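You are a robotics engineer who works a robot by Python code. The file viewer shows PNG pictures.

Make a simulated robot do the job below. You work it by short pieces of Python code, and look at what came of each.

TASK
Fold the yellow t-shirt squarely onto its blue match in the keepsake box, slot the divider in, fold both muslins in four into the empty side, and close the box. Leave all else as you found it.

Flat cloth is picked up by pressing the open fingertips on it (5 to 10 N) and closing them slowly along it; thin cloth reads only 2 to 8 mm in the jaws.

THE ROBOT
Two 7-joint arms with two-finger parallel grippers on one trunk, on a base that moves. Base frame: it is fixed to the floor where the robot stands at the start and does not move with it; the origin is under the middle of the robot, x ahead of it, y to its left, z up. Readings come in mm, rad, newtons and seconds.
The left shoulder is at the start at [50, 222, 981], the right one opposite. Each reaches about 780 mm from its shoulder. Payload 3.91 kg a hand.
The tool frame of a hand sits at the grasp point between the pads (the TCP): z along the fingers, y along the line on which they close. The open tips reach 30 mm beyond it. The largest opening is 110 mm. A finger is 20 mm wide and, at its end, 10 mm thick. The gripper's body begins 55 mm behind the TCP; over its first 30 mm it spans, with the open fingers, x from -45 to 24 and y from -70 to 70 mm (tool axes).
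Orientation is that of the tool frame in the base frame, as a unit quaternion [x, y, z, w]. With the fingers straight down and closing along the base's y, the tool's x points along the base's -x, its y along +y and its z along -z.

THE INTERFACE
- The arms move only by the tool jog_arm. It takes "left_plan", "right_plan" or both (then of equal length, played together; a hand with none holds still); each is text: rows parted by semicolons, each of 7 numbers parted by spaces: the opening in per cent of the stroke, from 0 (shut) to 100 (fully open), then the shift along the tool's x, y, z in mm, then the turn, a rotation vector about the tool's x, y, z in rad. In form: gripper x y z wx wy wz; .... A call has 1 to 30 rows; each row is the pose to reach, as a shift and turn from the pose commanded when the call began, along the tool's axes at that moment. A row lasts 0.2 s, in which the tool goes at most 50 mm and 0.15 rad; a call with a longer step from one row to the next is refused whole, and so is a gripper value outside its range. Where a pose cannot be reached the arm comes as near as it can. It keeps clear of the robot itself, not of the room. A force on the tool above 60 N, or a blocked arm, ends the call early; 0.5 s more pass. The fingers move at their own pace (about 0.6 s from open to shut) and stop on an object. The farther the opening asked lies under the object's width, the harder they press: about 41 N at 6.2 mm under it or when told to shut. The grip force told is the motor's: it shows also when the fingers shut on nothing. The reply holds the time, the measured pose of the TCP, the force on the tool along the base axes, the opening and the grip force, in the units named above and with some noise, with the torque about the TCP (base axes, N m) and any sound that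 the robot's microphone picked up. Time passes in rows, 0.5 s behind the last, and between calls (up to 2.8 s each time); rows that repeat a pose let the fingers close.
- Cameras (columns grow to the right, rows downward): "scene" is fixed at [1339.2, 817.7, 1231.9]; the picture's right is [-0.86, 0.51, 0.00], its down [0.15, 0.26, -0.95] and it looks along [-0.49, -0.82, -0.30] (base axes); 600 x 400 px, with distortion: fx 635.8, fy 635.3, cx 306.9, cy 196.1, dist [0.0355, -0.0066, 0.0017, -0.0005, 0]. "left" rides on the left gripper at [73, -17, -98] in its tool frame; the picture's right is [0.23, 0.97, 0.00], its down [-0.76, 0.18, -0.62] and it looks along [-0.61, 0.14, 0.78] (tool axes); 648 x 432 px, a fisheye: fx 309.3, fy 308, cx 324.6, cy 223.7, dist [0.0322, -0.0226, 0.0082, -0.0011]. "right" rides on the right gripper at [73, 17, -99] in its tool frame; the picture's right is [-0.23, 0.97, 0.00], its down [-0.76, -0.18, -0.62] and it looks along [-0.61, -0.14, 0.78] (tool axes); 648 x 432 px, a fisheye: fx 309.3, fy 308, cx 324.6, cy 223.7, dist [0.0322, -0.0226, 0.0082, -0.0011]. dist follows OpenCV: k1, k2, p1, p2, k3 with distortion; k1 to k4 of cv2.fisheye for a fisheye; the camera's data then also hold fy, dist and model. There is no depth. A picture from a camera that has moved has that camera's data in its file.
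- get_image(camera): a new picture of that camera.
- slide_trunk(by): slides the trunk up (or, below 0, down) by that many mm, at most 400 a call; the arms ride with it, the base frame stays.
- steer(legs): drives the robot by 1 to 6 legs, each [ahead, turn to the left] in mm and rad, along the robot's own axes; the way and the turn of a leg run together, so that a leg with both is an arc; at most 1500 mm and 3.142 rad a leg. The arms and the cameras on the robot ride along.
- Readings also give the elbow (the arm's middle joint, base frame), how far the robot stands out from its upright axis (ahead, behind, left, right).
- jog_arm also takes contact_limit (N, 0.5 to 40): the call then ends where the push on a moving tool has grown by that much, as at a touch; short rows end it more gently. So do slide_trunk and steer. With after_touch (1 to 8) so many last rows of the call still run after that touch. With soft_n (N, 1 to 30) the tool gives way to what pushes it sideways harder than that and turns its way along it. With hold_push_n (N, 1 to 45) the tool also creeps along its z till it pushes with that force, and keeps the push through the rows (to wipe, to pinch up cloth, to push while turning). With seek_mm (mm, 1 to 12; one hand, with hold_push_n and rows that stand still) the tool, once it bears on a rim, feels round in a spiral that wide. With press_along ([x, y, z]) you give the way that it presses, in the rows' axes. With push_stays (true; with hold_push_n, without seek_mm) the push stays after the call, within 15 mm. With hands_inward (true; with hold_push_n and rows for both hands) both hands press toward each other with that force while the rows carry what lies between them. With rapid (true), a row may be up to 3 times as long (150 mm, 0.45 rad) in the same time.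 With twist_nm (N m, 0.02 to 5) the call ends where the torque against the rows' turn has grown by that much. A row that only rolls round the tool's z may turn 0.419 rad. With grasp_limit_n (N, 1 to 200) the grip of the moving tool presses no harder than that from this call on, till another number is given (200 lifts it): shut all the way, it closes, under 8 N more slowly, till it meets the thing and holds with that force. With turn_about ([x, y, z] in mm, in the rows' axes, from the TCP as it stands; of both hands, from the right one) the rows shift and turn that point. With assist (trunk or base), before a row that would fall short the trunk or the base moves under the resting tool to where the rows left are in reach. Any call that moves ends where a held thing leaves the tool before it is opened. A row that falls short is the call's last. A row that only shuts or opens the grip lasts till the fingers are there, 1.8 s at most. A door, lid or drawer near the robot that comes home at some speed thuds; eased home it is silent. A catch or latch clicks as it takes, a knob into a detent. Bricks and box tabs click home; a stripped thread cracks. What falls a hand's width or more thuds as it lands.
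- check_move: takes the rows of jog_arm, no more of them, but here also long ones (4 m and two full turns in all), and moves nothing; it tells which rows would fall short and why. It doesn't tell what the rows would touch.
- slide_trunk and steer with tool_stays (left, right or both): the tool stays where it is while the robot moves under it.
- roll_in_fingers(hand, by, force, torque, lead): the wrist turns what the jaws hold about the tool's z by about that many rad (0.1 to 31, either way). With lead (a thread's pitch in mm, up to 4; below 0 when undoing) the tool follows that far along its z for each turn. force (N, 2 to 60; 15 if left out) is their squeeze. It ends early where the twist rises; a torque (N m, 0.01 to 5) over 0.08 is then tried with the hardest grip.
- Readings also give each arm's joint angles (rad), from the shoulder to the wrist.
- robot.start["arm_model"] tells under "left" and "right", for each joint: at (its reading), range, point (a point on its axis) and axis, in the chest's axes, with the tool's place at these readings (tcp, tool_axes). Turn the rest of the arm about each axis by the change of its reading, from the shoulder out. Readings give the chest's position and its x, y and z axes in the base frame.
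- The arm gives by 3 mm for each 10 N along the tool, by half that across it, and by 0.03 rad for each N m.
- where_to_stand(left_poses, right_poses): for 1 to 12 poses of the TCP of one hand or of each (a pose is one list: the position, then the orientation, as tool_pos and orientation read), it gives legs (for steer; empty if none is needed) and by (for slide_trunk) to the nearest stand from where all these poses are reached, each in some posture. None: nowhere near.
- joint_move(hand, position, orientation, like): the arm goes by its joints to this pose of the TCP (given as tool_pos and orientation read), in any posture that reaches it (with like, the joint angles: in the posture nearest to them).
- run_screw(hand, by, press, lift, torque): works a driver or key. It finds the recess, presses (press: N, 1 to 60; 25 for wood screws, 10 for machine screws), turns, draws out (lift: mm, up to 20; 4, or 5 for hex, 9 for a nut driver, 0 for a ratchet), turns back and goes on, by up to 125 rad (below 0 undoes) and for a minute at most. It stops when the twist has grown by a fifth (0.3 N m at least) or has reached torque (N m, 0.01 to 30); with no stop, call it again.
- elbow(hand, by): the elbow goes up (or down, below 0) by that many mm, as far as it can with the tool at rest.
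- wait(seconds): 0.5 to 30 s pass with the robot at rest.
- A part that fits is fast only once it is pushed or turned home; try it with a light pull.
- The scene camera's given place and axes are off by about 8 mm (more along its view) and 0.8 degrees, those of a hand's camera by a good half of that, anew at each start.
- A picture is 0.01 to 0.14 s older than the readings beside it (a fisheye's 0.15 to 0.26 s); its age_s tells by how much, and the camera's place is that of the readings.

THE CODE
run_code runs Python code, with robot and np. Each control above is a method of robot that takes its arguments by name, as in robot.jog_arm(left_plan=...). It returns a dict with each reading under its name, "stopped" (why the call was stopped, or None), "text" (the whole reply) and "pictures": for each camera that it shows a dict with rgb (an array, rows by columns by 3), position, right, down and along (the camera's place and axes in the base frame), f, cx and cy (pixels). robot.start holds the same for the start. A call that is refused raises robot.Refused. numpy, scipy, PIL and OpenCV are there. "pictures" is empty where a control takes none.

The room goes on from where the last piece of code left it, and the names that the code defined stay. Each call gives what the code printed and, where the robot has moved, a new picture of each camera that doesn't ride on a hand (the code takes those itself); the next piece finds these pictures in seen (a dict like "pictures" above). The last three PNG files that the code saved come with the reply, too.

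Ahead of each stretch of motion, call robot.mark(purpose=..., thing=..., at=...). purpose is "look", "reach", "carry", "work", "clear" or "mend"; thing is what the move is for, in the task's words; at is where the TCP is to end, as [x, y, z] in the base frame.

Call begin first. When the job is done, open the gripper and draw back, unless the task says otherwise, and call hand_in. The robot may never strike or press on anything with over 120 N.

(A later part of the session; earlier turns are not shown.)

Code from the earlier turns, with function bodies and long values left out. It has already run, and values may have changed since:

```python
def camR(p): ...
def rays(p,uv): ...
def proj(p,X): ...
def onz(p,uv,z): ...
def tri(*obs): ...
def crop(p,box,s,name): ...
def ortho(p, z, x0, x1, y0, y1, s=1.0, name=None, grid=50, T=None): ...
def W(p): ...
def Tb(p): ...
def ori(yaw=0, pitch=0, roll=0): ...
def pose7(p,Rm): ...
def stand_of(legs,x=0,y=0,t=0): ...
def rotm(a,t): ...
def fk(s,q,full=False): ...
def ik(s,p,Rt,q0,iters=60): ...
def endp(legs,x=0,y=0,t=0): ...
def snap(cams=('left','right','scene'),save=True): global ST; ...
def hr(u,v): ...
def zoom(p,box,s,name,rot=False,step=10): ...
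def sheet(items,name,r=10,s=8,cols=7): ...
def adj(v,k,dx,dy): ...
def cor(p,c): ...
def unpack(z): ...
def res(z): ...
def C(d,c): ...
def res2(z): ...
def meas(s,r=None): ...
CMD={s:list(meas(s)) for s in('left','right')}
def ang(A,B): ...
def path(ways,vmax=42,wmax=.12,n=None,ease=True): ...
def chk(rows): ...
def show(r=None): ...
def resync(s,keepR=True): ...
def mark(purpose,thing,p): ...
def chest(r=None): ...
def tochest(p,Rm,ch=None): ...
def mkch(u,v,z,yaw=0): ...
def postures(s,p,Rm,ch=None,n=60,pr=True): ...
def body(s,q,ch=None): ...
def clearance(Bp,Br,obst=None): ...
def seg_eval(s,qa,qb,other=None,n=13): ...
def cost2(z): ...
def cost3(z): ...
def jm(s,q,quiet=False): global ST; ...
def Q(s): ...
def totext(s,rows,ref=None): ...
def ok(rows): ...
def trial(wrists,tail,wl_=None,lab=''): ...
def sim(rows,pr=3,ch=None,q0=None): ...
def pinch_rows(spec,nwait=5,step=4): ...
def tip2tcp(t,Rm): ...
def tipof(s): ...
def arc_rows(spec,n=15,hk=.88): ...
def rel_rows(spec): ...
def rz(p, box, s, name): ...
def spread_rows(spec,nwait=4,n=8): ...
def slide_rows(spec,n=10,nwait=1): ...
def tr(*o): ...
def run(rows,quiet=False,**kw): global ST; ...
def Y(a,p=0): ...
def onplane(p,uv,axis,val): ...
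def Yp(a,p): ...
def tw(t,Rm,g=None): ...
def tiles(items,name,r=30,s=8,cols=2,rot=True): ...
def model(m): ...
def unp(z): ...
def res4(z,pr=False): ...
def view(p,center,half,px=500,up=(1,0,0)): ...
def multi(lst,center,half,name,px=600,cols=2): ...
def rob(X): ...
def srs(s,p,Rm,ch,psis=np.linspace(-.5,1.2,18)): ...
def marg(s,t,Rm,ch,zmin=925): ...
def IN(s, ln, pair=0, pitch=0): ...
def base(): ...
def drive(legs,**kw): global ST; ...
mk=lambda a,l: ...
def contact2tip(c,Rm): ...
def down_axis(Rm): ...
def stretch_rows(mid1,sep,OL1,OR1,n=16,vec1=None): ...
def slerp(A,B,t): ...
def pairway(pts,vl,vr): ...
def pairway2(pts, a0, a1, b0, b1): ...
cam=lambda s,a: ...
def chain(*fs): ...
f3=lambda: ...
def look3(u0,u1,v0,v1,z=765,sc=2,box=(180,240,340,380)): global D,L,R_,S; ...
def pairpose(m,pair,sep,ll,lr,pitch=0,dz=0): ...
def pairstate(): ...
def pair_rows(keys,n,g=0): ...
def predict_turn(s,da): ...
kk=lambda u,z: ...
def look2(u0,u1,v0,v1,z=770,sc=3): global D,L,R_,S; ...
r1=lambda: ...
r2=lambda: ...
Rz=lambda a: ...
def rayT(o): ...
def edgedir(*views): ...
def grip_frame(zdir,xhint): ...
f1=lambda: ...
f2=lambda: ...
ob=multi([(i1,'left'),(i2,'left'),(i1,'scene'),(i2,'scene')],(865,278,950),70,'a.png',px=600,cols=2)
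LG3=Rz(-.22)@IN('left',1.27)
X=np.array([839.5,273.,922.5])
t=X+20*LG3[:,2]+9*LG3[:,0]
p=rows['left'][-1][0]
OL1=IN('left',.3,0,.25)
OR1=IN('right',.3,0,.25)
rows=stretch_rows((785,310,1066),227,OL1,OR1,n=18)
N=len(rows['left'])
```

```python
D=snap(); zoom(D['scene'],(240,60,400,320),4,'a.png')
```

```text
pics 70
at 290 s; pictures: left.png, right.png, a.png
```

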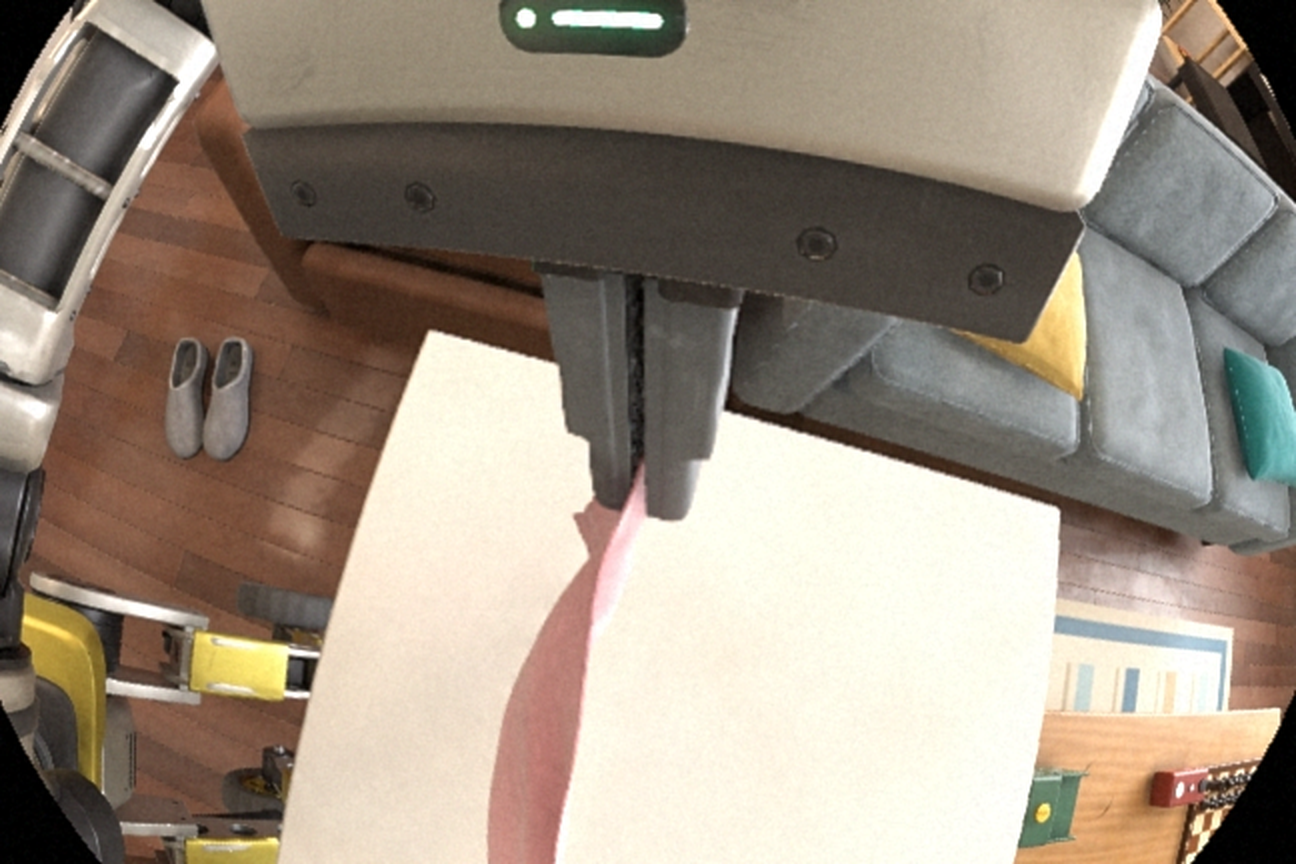

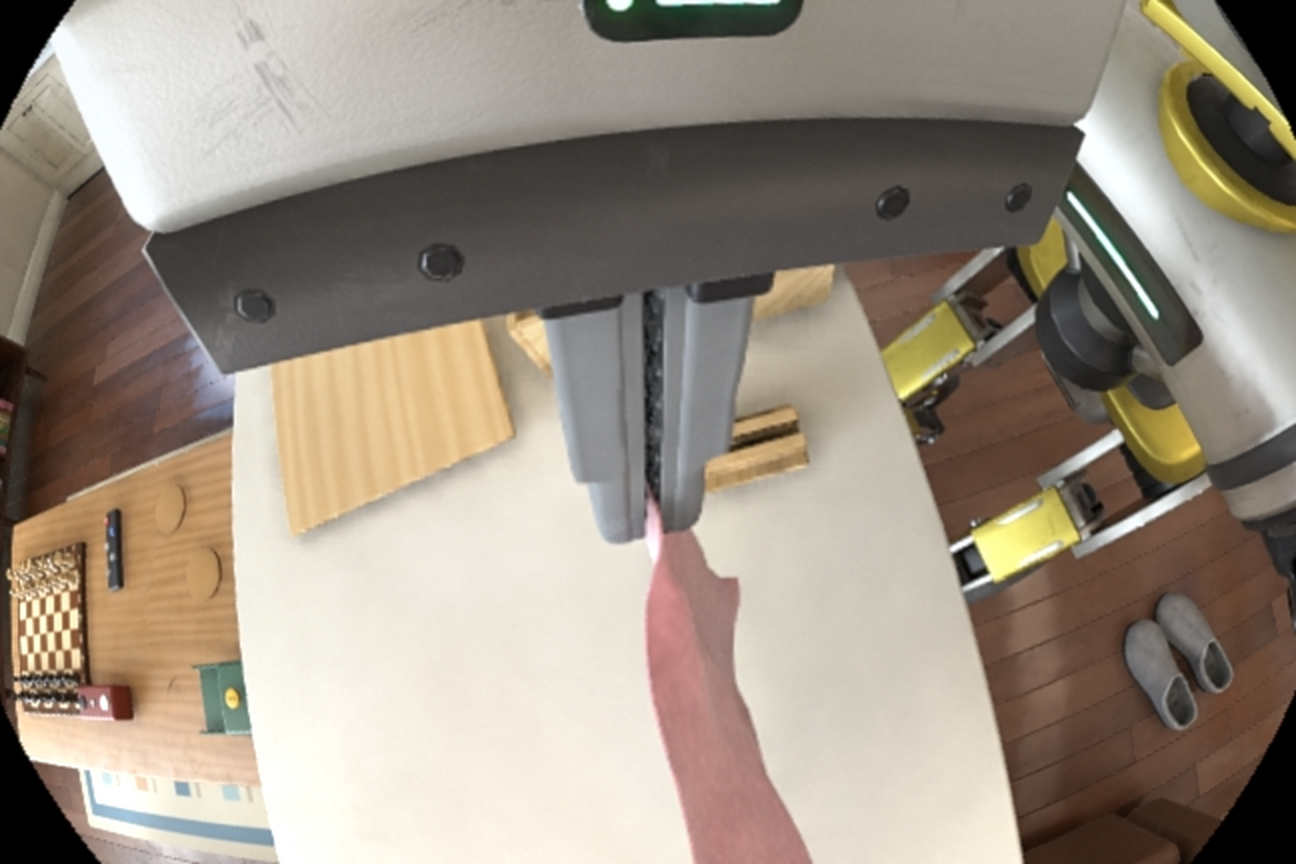

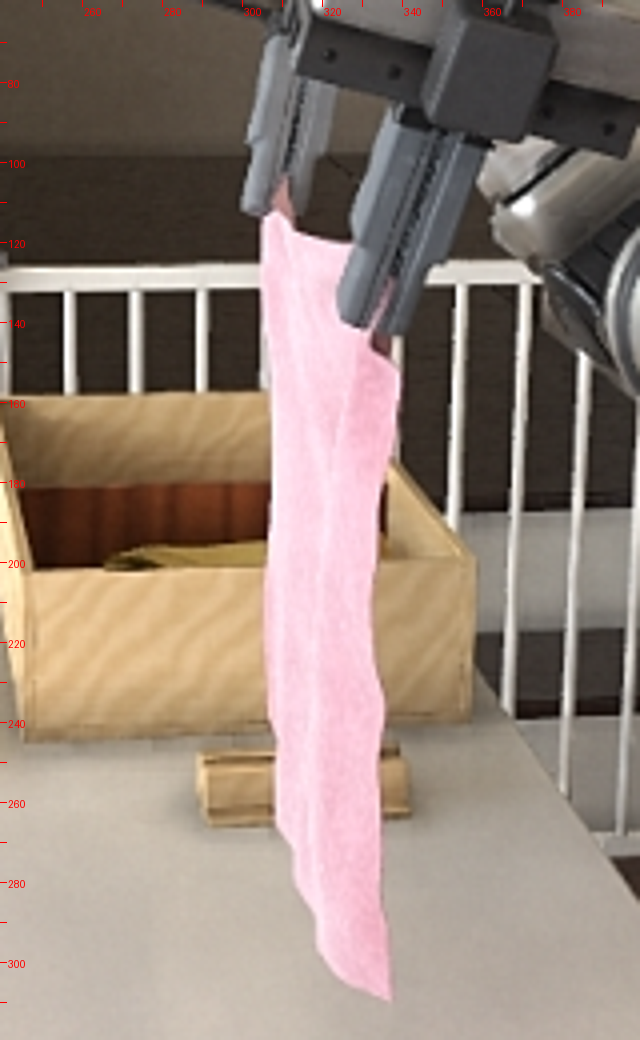

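```python
S,L,R_=C(D,'scene'),C(D,'left'),C(D,'right')
print('BL',tr((S,(337,309.5)),(L,hr(574,515))),'BR',tr((S,(308.5,267)),(R_,hr(738,578))),tr((S,(308.5,267)),(R_,hr(718,578))))
for v in (180,195,210): X=onplane(R_,[hr(738,578)],1,v)[0]; print(X.round(),proj(S,W(X)).round())
def pw(pts,vl,vr,ln=.3):
    return {'left':[tw((u,vl,z),IN('left',ln,0,pt),0) for u,z,pt in pts],'right':[tw((u,vr,z),IN('right',ln,0,pt),0) for u,z,pt in pts]}
rows=path(pw([(778,1022,.2),(800,985,.15),(885,912,.05),(995,846,0)],427,193),vmax=26)
sim(rows,4); ok(rows)
```

```text
BL (array([776.9, 453.9, 828.6]), [1.7, 1.7]) BR (array([776.2, 200.4, 786.4]), [3.5, 3.5]) (array([782.7, 198.2, 786.3]), [3.2, 3.2])
[780. 180. 462.] [[304. 416.]]
[775. 195. 693.] [[310. 313.]]
[770. 210. 924.] [[316. 195.]]
left 0 [ 774.  434. 1081.] [ 2.24  1.09 -1.46  1.69 -0.99  1.84 -0.94] elbow [ 537.  606. 1080.] 0 0.0
left 4 [809. 436. 999.] [ 2.07  1.09 -1.56  1.72 -1.06  1.72 -1.  ] elbow [ 551.  609. 1057.] 0 0.0
left 8 [884. 436. 940.] [ 1.92  0.89 -1.63  1.44 -1.12  1.64 -1.14] elbow [ 611.  583. 1050.] 0 0.0
left 12 [965. 436. 890.] [ 1.79  0.62 -1.67  0.97 -1.15  1.61 -1.35] elbow [ 679.  529. 1034.] 0 0.0
left 14 [995. 436. 875.] [ 1.74  0.46 -1.68  0.69 -1.15  1.64 -1.47] elbow [ 708.  492. 1026.] 0 0.0
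right 0 [ 774.  186. 1081.] [ 2.47  0.34 -1.62  1.71 -0.92  1.39 -0.04] elbow [ 717. -154. 1207.] 0 0.0
right 4 [809. 184. 999.] [ 2.31  0.38 -1.73  1.79 -1.    1.25 -0.06] elbow [ 753. -159. 1170.] 0 0.0
right 8 [884. 184. 940.] [ 2.11  0.35 -1.81  1.59 -1.04  1.22 -0.26] elbow [ 787. -147. 1124.] 0 0.0
right 12 [965. 184. 890.] [ 1.93  0.26 -1.85  1.24 -1.05  1.25 -0.52] elbow [ 810. -117. 1079.] 0 0.0
right 14 [995. 184. 875.] [ 1.86  0.2  -1.85  1.06 -1.04  1.28 -0.63] elbow [ 816.  -98. 1062.] 0 0.0
check 15 rows: every row is in reach
at 290 s; pictures: scene
```

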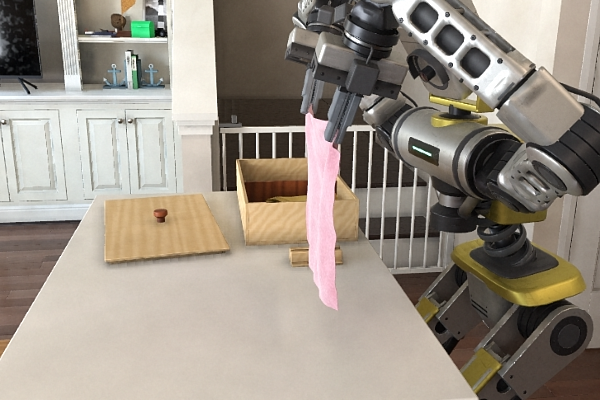

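```python
mark('work','pink muslin',rows['left'][-1][0]); run(rows)
```

```text
left  pos [995.3 436.  874.7] err [0.3 0.1 0. ] aerr 0.008 F [-0.9  1.7 -0.4] grip 1.7 41.8N elbow [ 709.  491. 1027.] q [1.745, 0.456, -1.689, 0.684, -1.143, 1.644, -1.484]
right pos [994.5 184.  873.9] err [-0.5 -0.2 -0.8] aerr 0.010 F [0.3 2.3 0.5] grip 1.7 40.8N elbow [ 816.  -99. 1062.] q [1.868, 0.204, -1.855, 1.066, -1.042, 1.278, -0.632]
stopped: None | chest [444. 108. 981.] | time_s: 293.1 / left joints allow a turn about the tool's z of: [1.396, -4.538] / right joints allow a turn about the tool's z of: [3.84, -2.443]
at 293 s; pictures: scene
```

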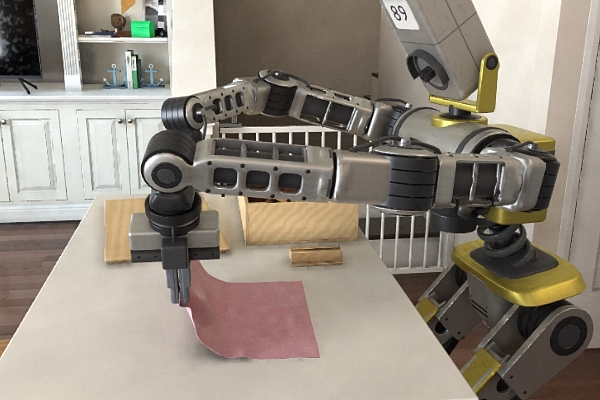

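```python
look3(770,1040,150,500,z=762)
```

```text
pics 71
at 293 s; pictures: left.png, right.png, a.png
```

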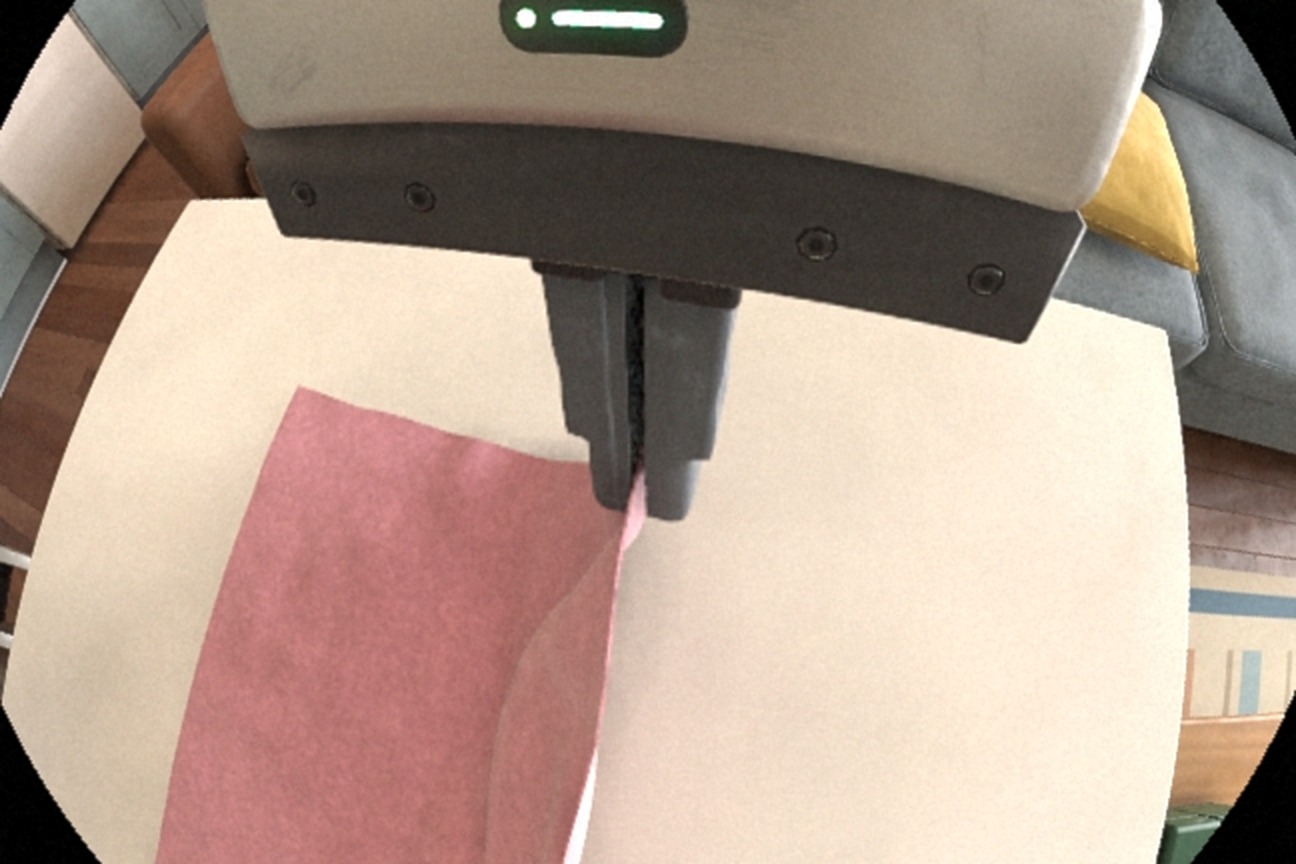

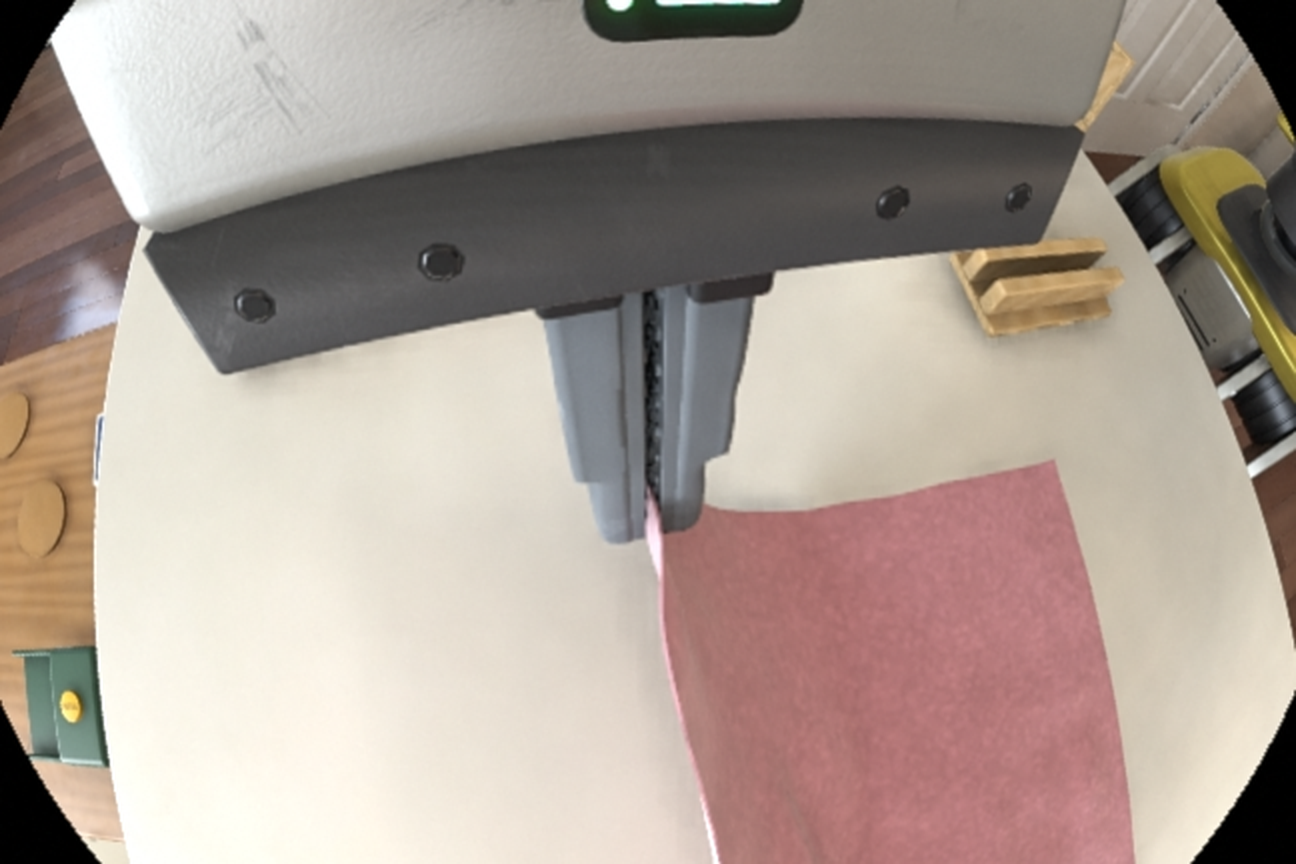

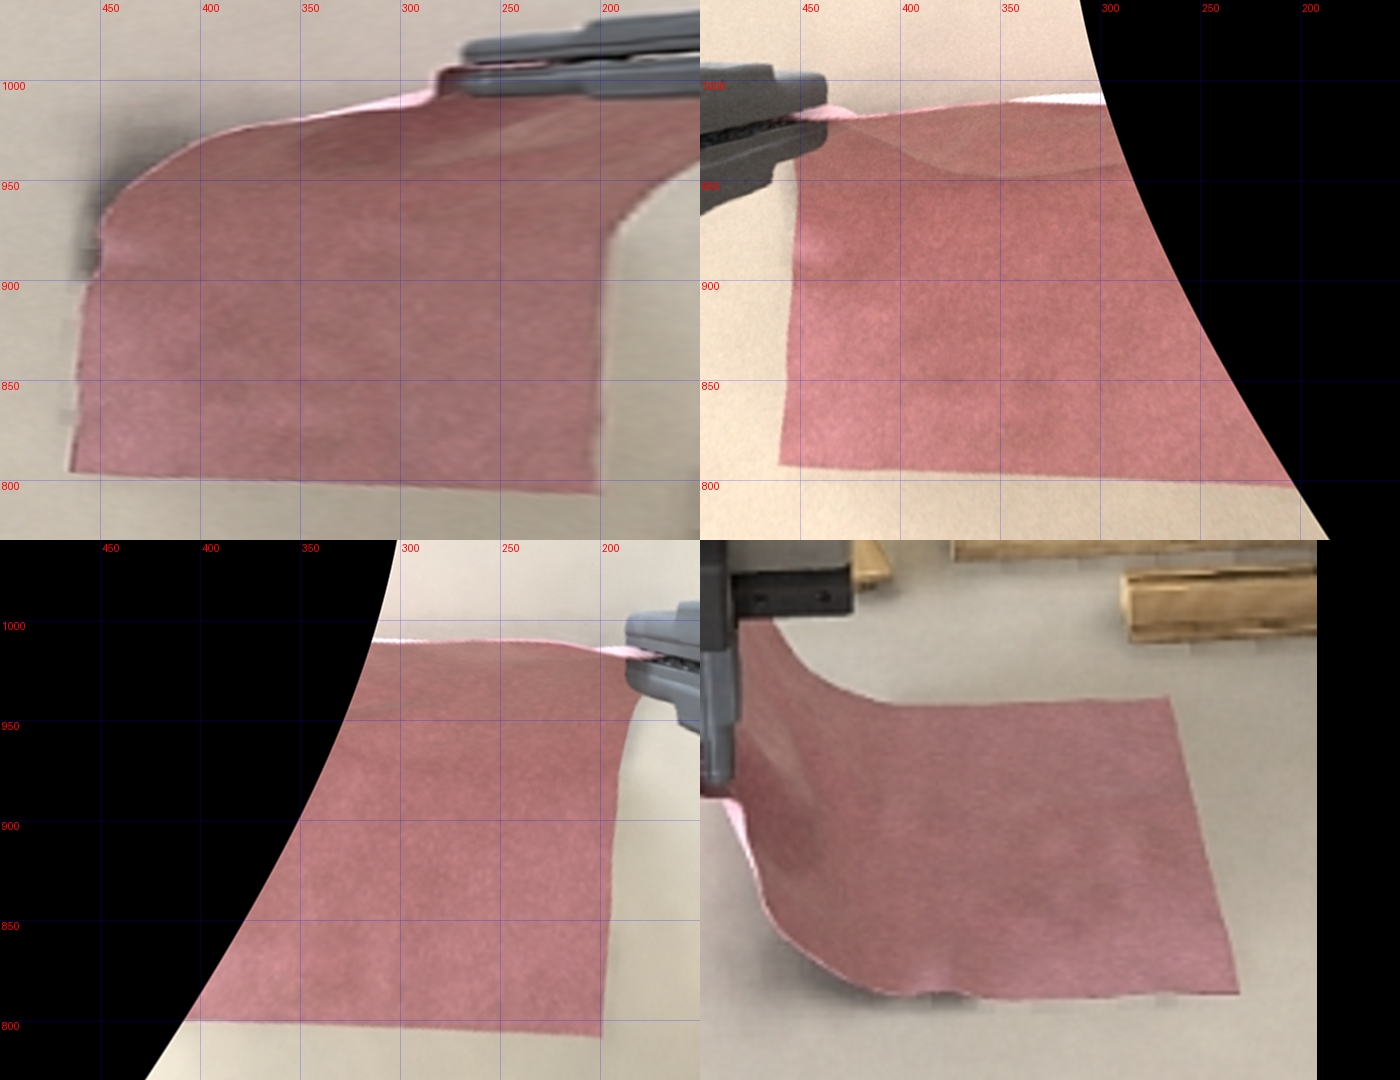

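```python
def pw2(pts):
    Lw=[tw((u+9.5*k,427+12.6*k,z),IN('left',.3,-.055*k,pt),0) for u,z,pt,k in pts]
    Rw=[tw((u-9.5*k,193+13*k,z),IN('right',.3,-.055*k,pt),0) for u,z,pt,k in pts]
    return {'left':Lw,'right':Rw}
rows=path(pw2([(962,855,.08,.2),(925,856,.17,.42),(875,835,.3,.75),(836,797,.42,.97),(822,779,.46,1)]),vmax=20)
sim(rows,5)
if ok(rows):
    mark('work','pink muslin',rows['left'][-1][0]); run(rows)
```

```text
left 0 [986. 437. 878.] [ 1.76  0.53 -1.68  0.82 -1.14  1.61 -1.43] elbow [ 696.  509. 1029.] 0 0.0
left 5 [903. 443. 879.] [ 1.82  0.98 -1.67  1.55 -1.24  1.36 -1.23] elbow [ 595.  597. 1023.] 0 0.0
left 10 [836. 449. 825.] [ 1.73  1.32 -1.72  1.99 -1.42  1.07 -1.21] elbow [504. 630. 993.] 0 0.0
left 12 [819. 449. 805.] [ 1.69  1.4  -1.75  2.07 -1.49  0.97 -1.22] elbow [482. 633. 986.] 0 0.0
right 0 [985. 185. 878.] [ 1.89  0.23 -1.86  1.14 -1.05  1.25 -0.58] elbow [ 813. -106. 1068.] 0 0.0
right 5 [892. 192. 879.] [ 2.1   0.32 -1.96  1.74 -1.3   0.99 -0.07] elbow [ 789. -138. 1121.] 0 0.0
right 10 [816. 197. 825.] [ 2.2   0.16 -2.09  2.1  -1.77  0.86  0.6 ] elbow [ 775.  -94. 1149.] 0 0.0
right 12 [799. 198. 805.] [ 2.18  0.09 -2.12  2.16 -1.92  0.9   0.79] elbow [ 776.  -74. 1144.] 0 0.0
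check 13 rows: every row is in reach
left  pos [819.4 449.5 804.8] err [0.1 0.4 0.1] aerr 0.003 F [0.4 2.2 1.4] grip 1.7 41.2N elbow [482. 633. 987.] q [1.682, 1.396, -1.744, 2.068, -1.489, 0.974, -1.218]
right pos [798.9 197.  803.9] err [-0.4 -0.9 -0.8] aerr 0.005 F [-0.   0.1  1.7] grip 1.7 40.8N elbow [ 779.  -76. 1143.] q [2.176, 0.099, -2.117, 2.162, -1.934, 0.901, 0.791]
stopped: None | chest [444. 108. 982.] | time_s: 296.4 / left joints allow a turn about the tool's z of: [1.745, -4.189] / right joints allow a turn about the tool's z of: [2.967, -2.967]
at 296 s; pictures: scene
```

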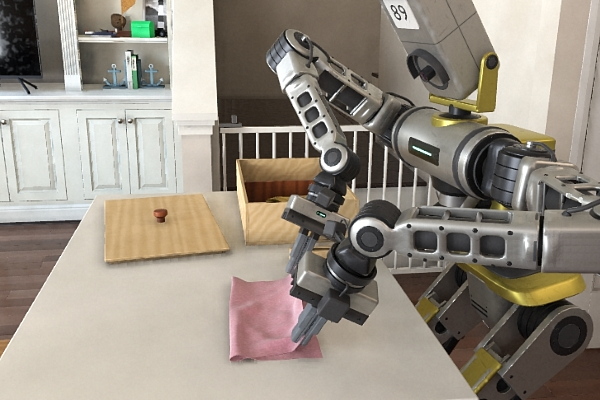

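```python
look3(750,1000,150,500,z=764,box=(200,240,360,380))
```

```text
pics 72
at 296 s; pictures: left.png, right.png, a.png
```

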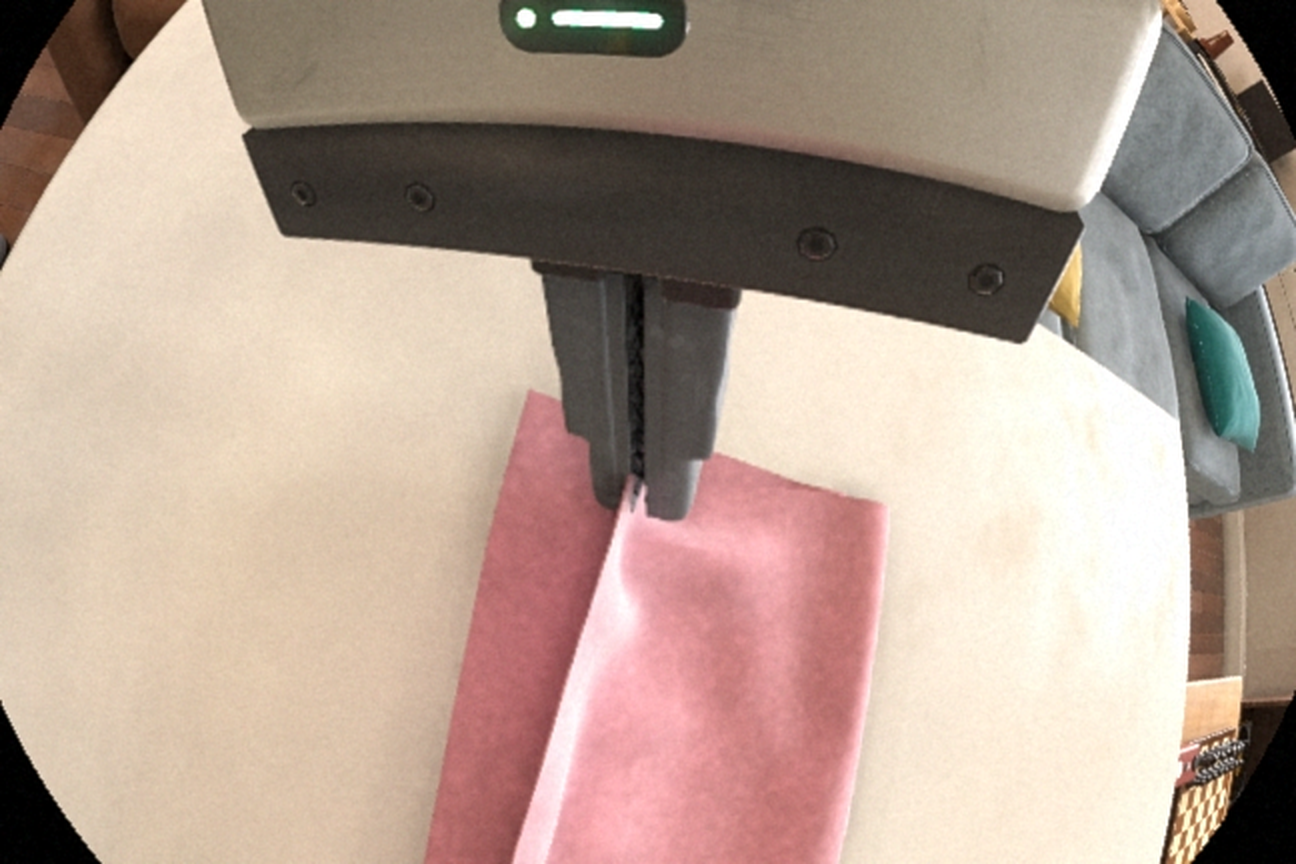

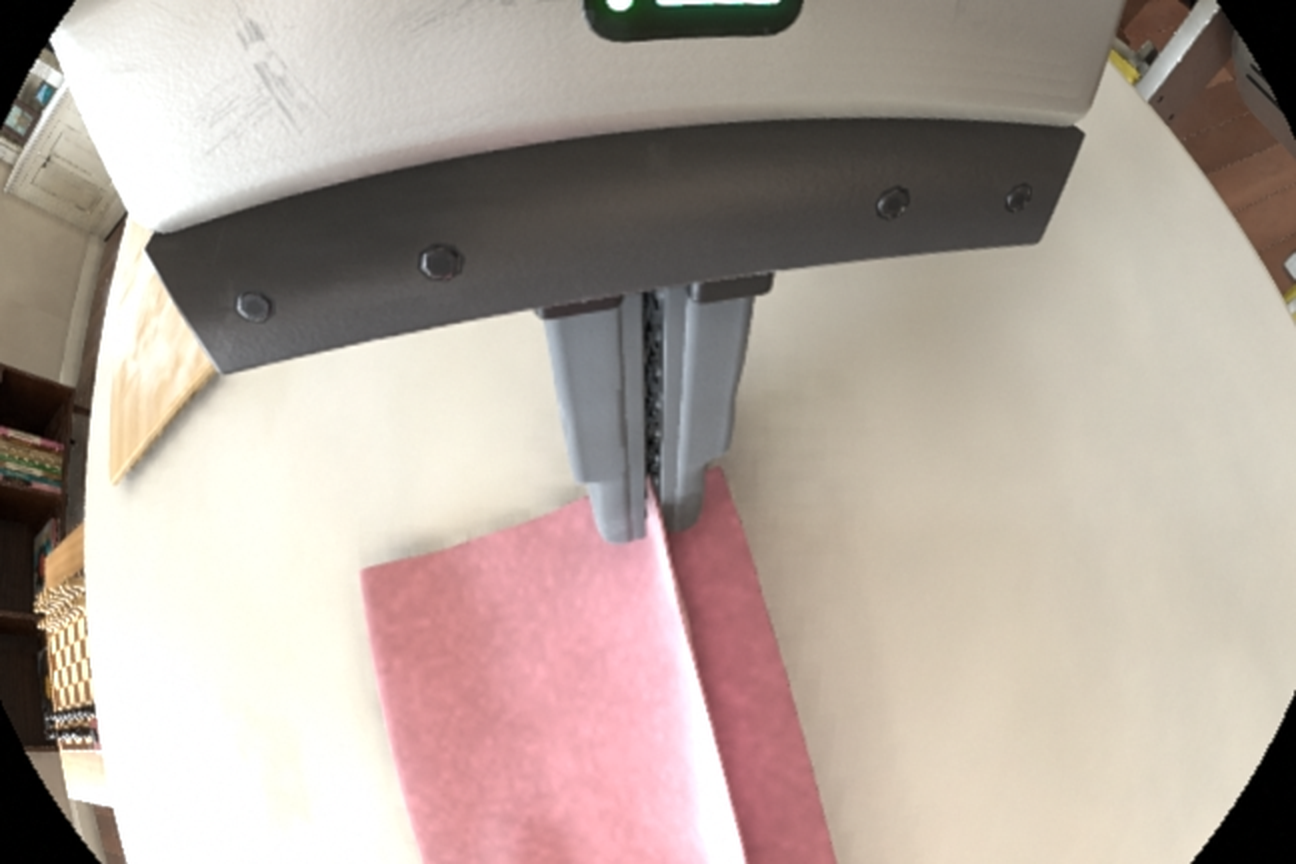

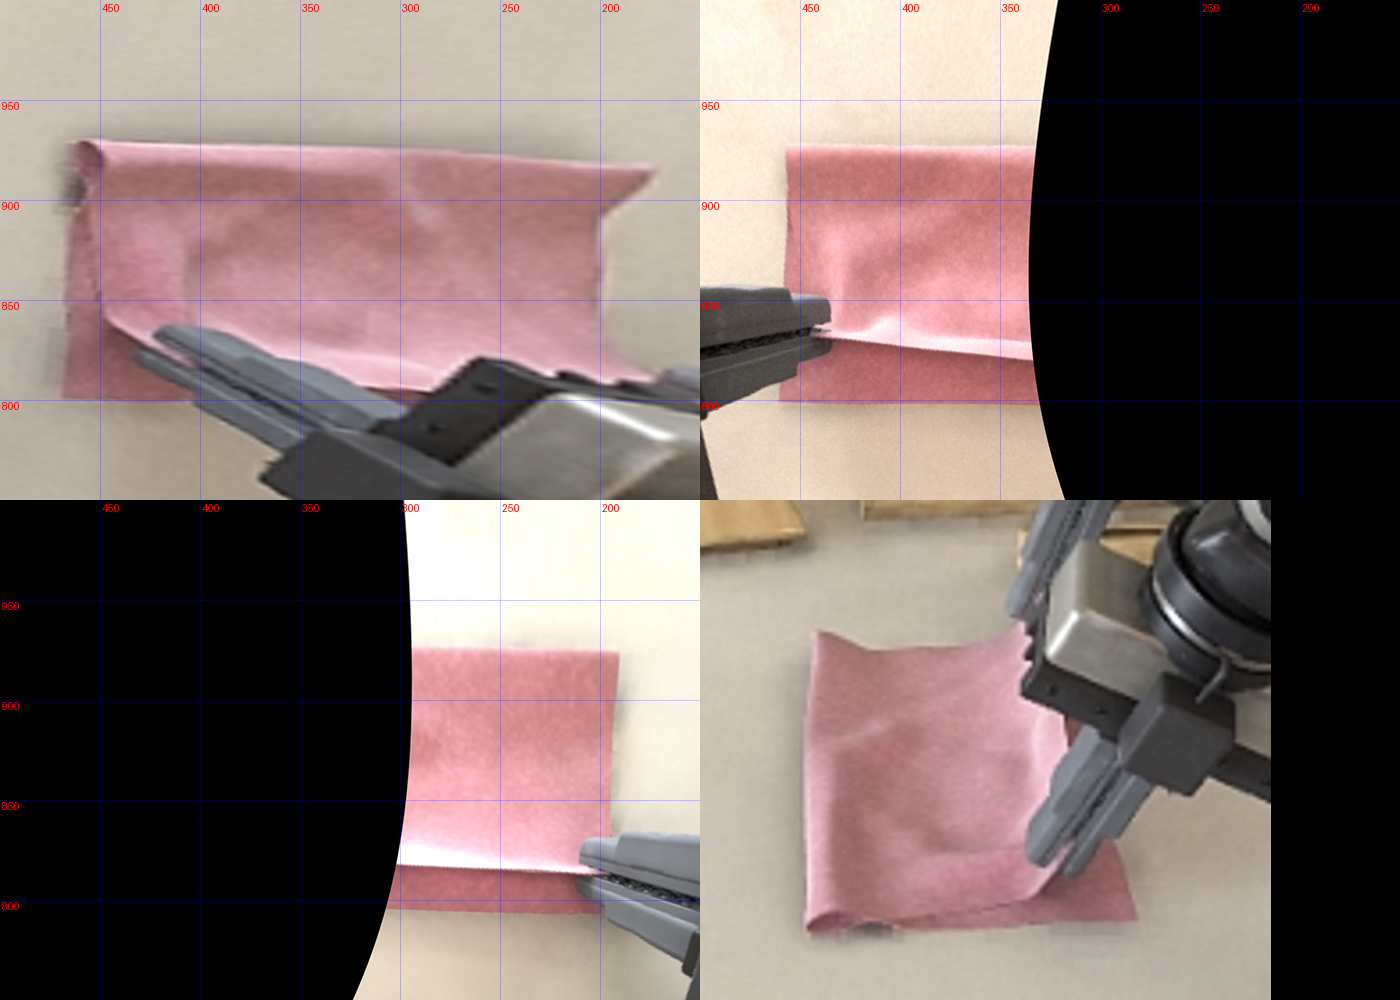

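```python
for h in (.16,.22,.28):
    c=mkch(443.8,108.5,981,h)
    print(h,'R',[(ln,round(float(marg('right',(816,329.5,766),IN('right',ln,-np.pi/2-.04),c)),2)) for ln in (.4,.47,.54)],'L',[(ln,round(float(marg('left',(903,325,766),IN('left',ln,-np.pi/2-.04),c)),2),round(float(marg('left',(890,320,910),IN('left',ln,-np.pi/2-.04),c)),2)) for ln in (.42,.47)])
PL=IN('left',.45,-np.pi/2-.04); PR=IN('right',.49,-np.pi/2-.04)
f2=lambda:rel_rows({'left':[((0,0,0),14),((-5,5,2),14),((-12,16,9),14)],'right':[((0,0,0),14),((-5,-5,2),14),((-12,-16,9),14)]})
f3=lambda:path({'left':[tw((825,455,820),slerp(CMD['left'][1],PL,.15),24),tw((895,385,850),slerp(CMD['left'][1],PL,.8),48)],
         'right':[tw((800,195,822),slerp(CMD['right'][1],PR,.15),24),tw((805,260,850),slerp(CMD['right'][1],PR,.8),48)]},vmax=36,wmax=.13)
rows=chain(f2,f3); sim(rows,4); ok(rows)
print([round(float(np.linalg.norm(cam('left',a)-cam('right',b)))) for a,b in zip(rows['left'],rows['right'])])
```

```text
0.16 R [(0.4, 0.09), (0.47, 0.08), (0.54, 0.07)] L [(0.42, 0.29, 0.16), (0.47, 0.25, 0.11)]
0.22 R [(0.4, 0.16), (0.47, 0.15), (0.54, 0.13)] L [(0.42, 0.24, 0.13), (0.47, 0.19, 0.07)]
0.28 R [(0.4, 0.23), (0.47, 0.21), (0.54, 0.2)] L [(0.42, 0.19, 0.07), (0.47, 0.13, -0.0)]
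left 0 [819. 449. 805.] [ 1.68  1.4  -1.74  2.07 -1.49  0.97 -1.22] elbow [482. 633. 986.] 0 0.0
left 4 [814. 466. 842.] [ 1.76  1.38 -1.68  1.96 -1.29  1.19 -1.49] elbow [486. 632. 994.] 0 0.0
left 8 [843. 453. 866.] [ 1.79  1.09 -1.66  1.64 -1.13  1.52 -1.91] elbow [ 568.  611. 1014.] 0 0.0
left 12 [886. 410. 877.] [ 1.78  0.7  -1.67  1.27 -1.11  1.79 -2.28] elbow [ 663.  547. 1030.] 0 0.0
left 14 [905. 390. 878.] [ 1.77  0.54 -1.69  1.09 -1.13  1.88 -2.44] elbow [ 694.  511. 1033.] 0 0.0
right 0 [799. 198. 805.] [ 2.18  0.09 -2.11  2.16 -1.93  0.9   0.79] elbow [ 778.  -74. 1144.] 0 0.0
right 4 [786. 186. 842.] [ 2.27  0.14 -2.03  2.22 -1.8   0.98  0.92] elbow [ 763.  -91. 1166.] 0 0.0
right 8 [786. 207. 865.] [ 2.28  0.05 -1.94  2.1  -1.65  1.11  1.3 ] elbow [ 755.  -64. 1172.] 0 0.0
right 12 [788. 243. 875.] [ 2.27 -0.09 -1.89  1.89 -1.51  1.21  1.65] elbow [ 747.  -22. 1168.] 0 0.0
right 14 [790. 259. 876.] [ 2.26 -0.15 -1.89  1.8  -1.46  1.24  1.76] elbow [ 744.   -5. 1163.] 0 0.0
check 15 rows: every row is in reach
[171, 181, 202, 203, 204, 204, 202, 198, 191, 183, 173, 161, 149, 137, 133]
at 296 s; pictures: scene
```

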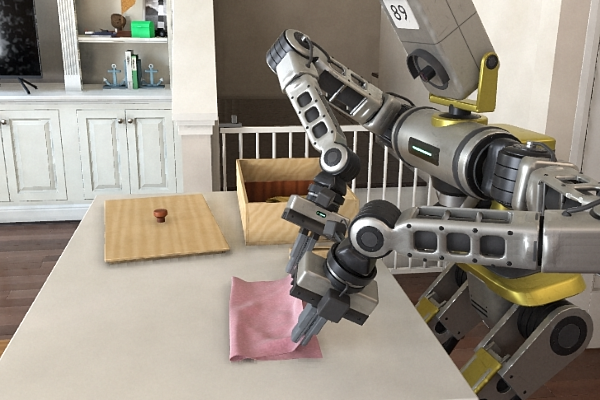

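```python
mark('clear','pink muslin',rows['left'][-1][0]); run(rows)
```

```text
left  pos [905.1 389.3 878.2] err [ 0.3 -0.3  0.2] aerr 0.008 F [ 0.1 -0.2  0.1] grip 46.9 0.1N elbow [ 695.  509. 1034.] q [1.777, 0.529, -1.7, 1.087, -1.122, 1.883, -2.44]
right pos [789.  258.4 874.5] err [-0.9 -0.5 -1.4] aerr 0.003 F [0.5 1.  0.6] grip 46.9 0.0N elbow [ 745.   -4. 1162.] q [2.258, -0.15, -1.89, 1.799, -1.47, 1.244, 1.768]
stopped: None | chest [444. 108. 982.] | time_s: 300.1 / left joints allow a turn about the tool's z of: [0.524, -5.585] / right joints allow a turn about the tool's z of: [1.222, -4.712]
at 300 s; pictures: scene
```

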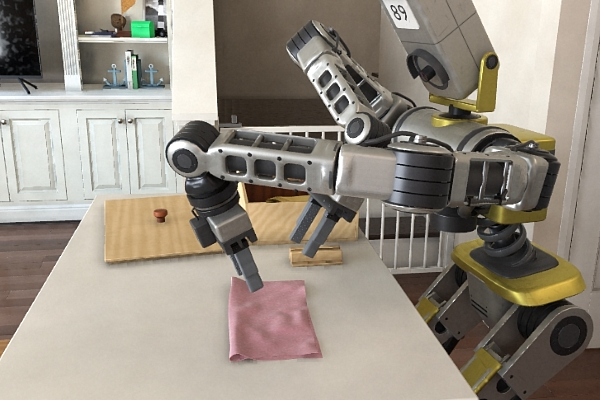

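```python
look3(750,1000,150,500,z=765,box=(200,240,360,380))
```

```text
pics 73
at 300 s; pictures: left.png, right.png, a.png
```

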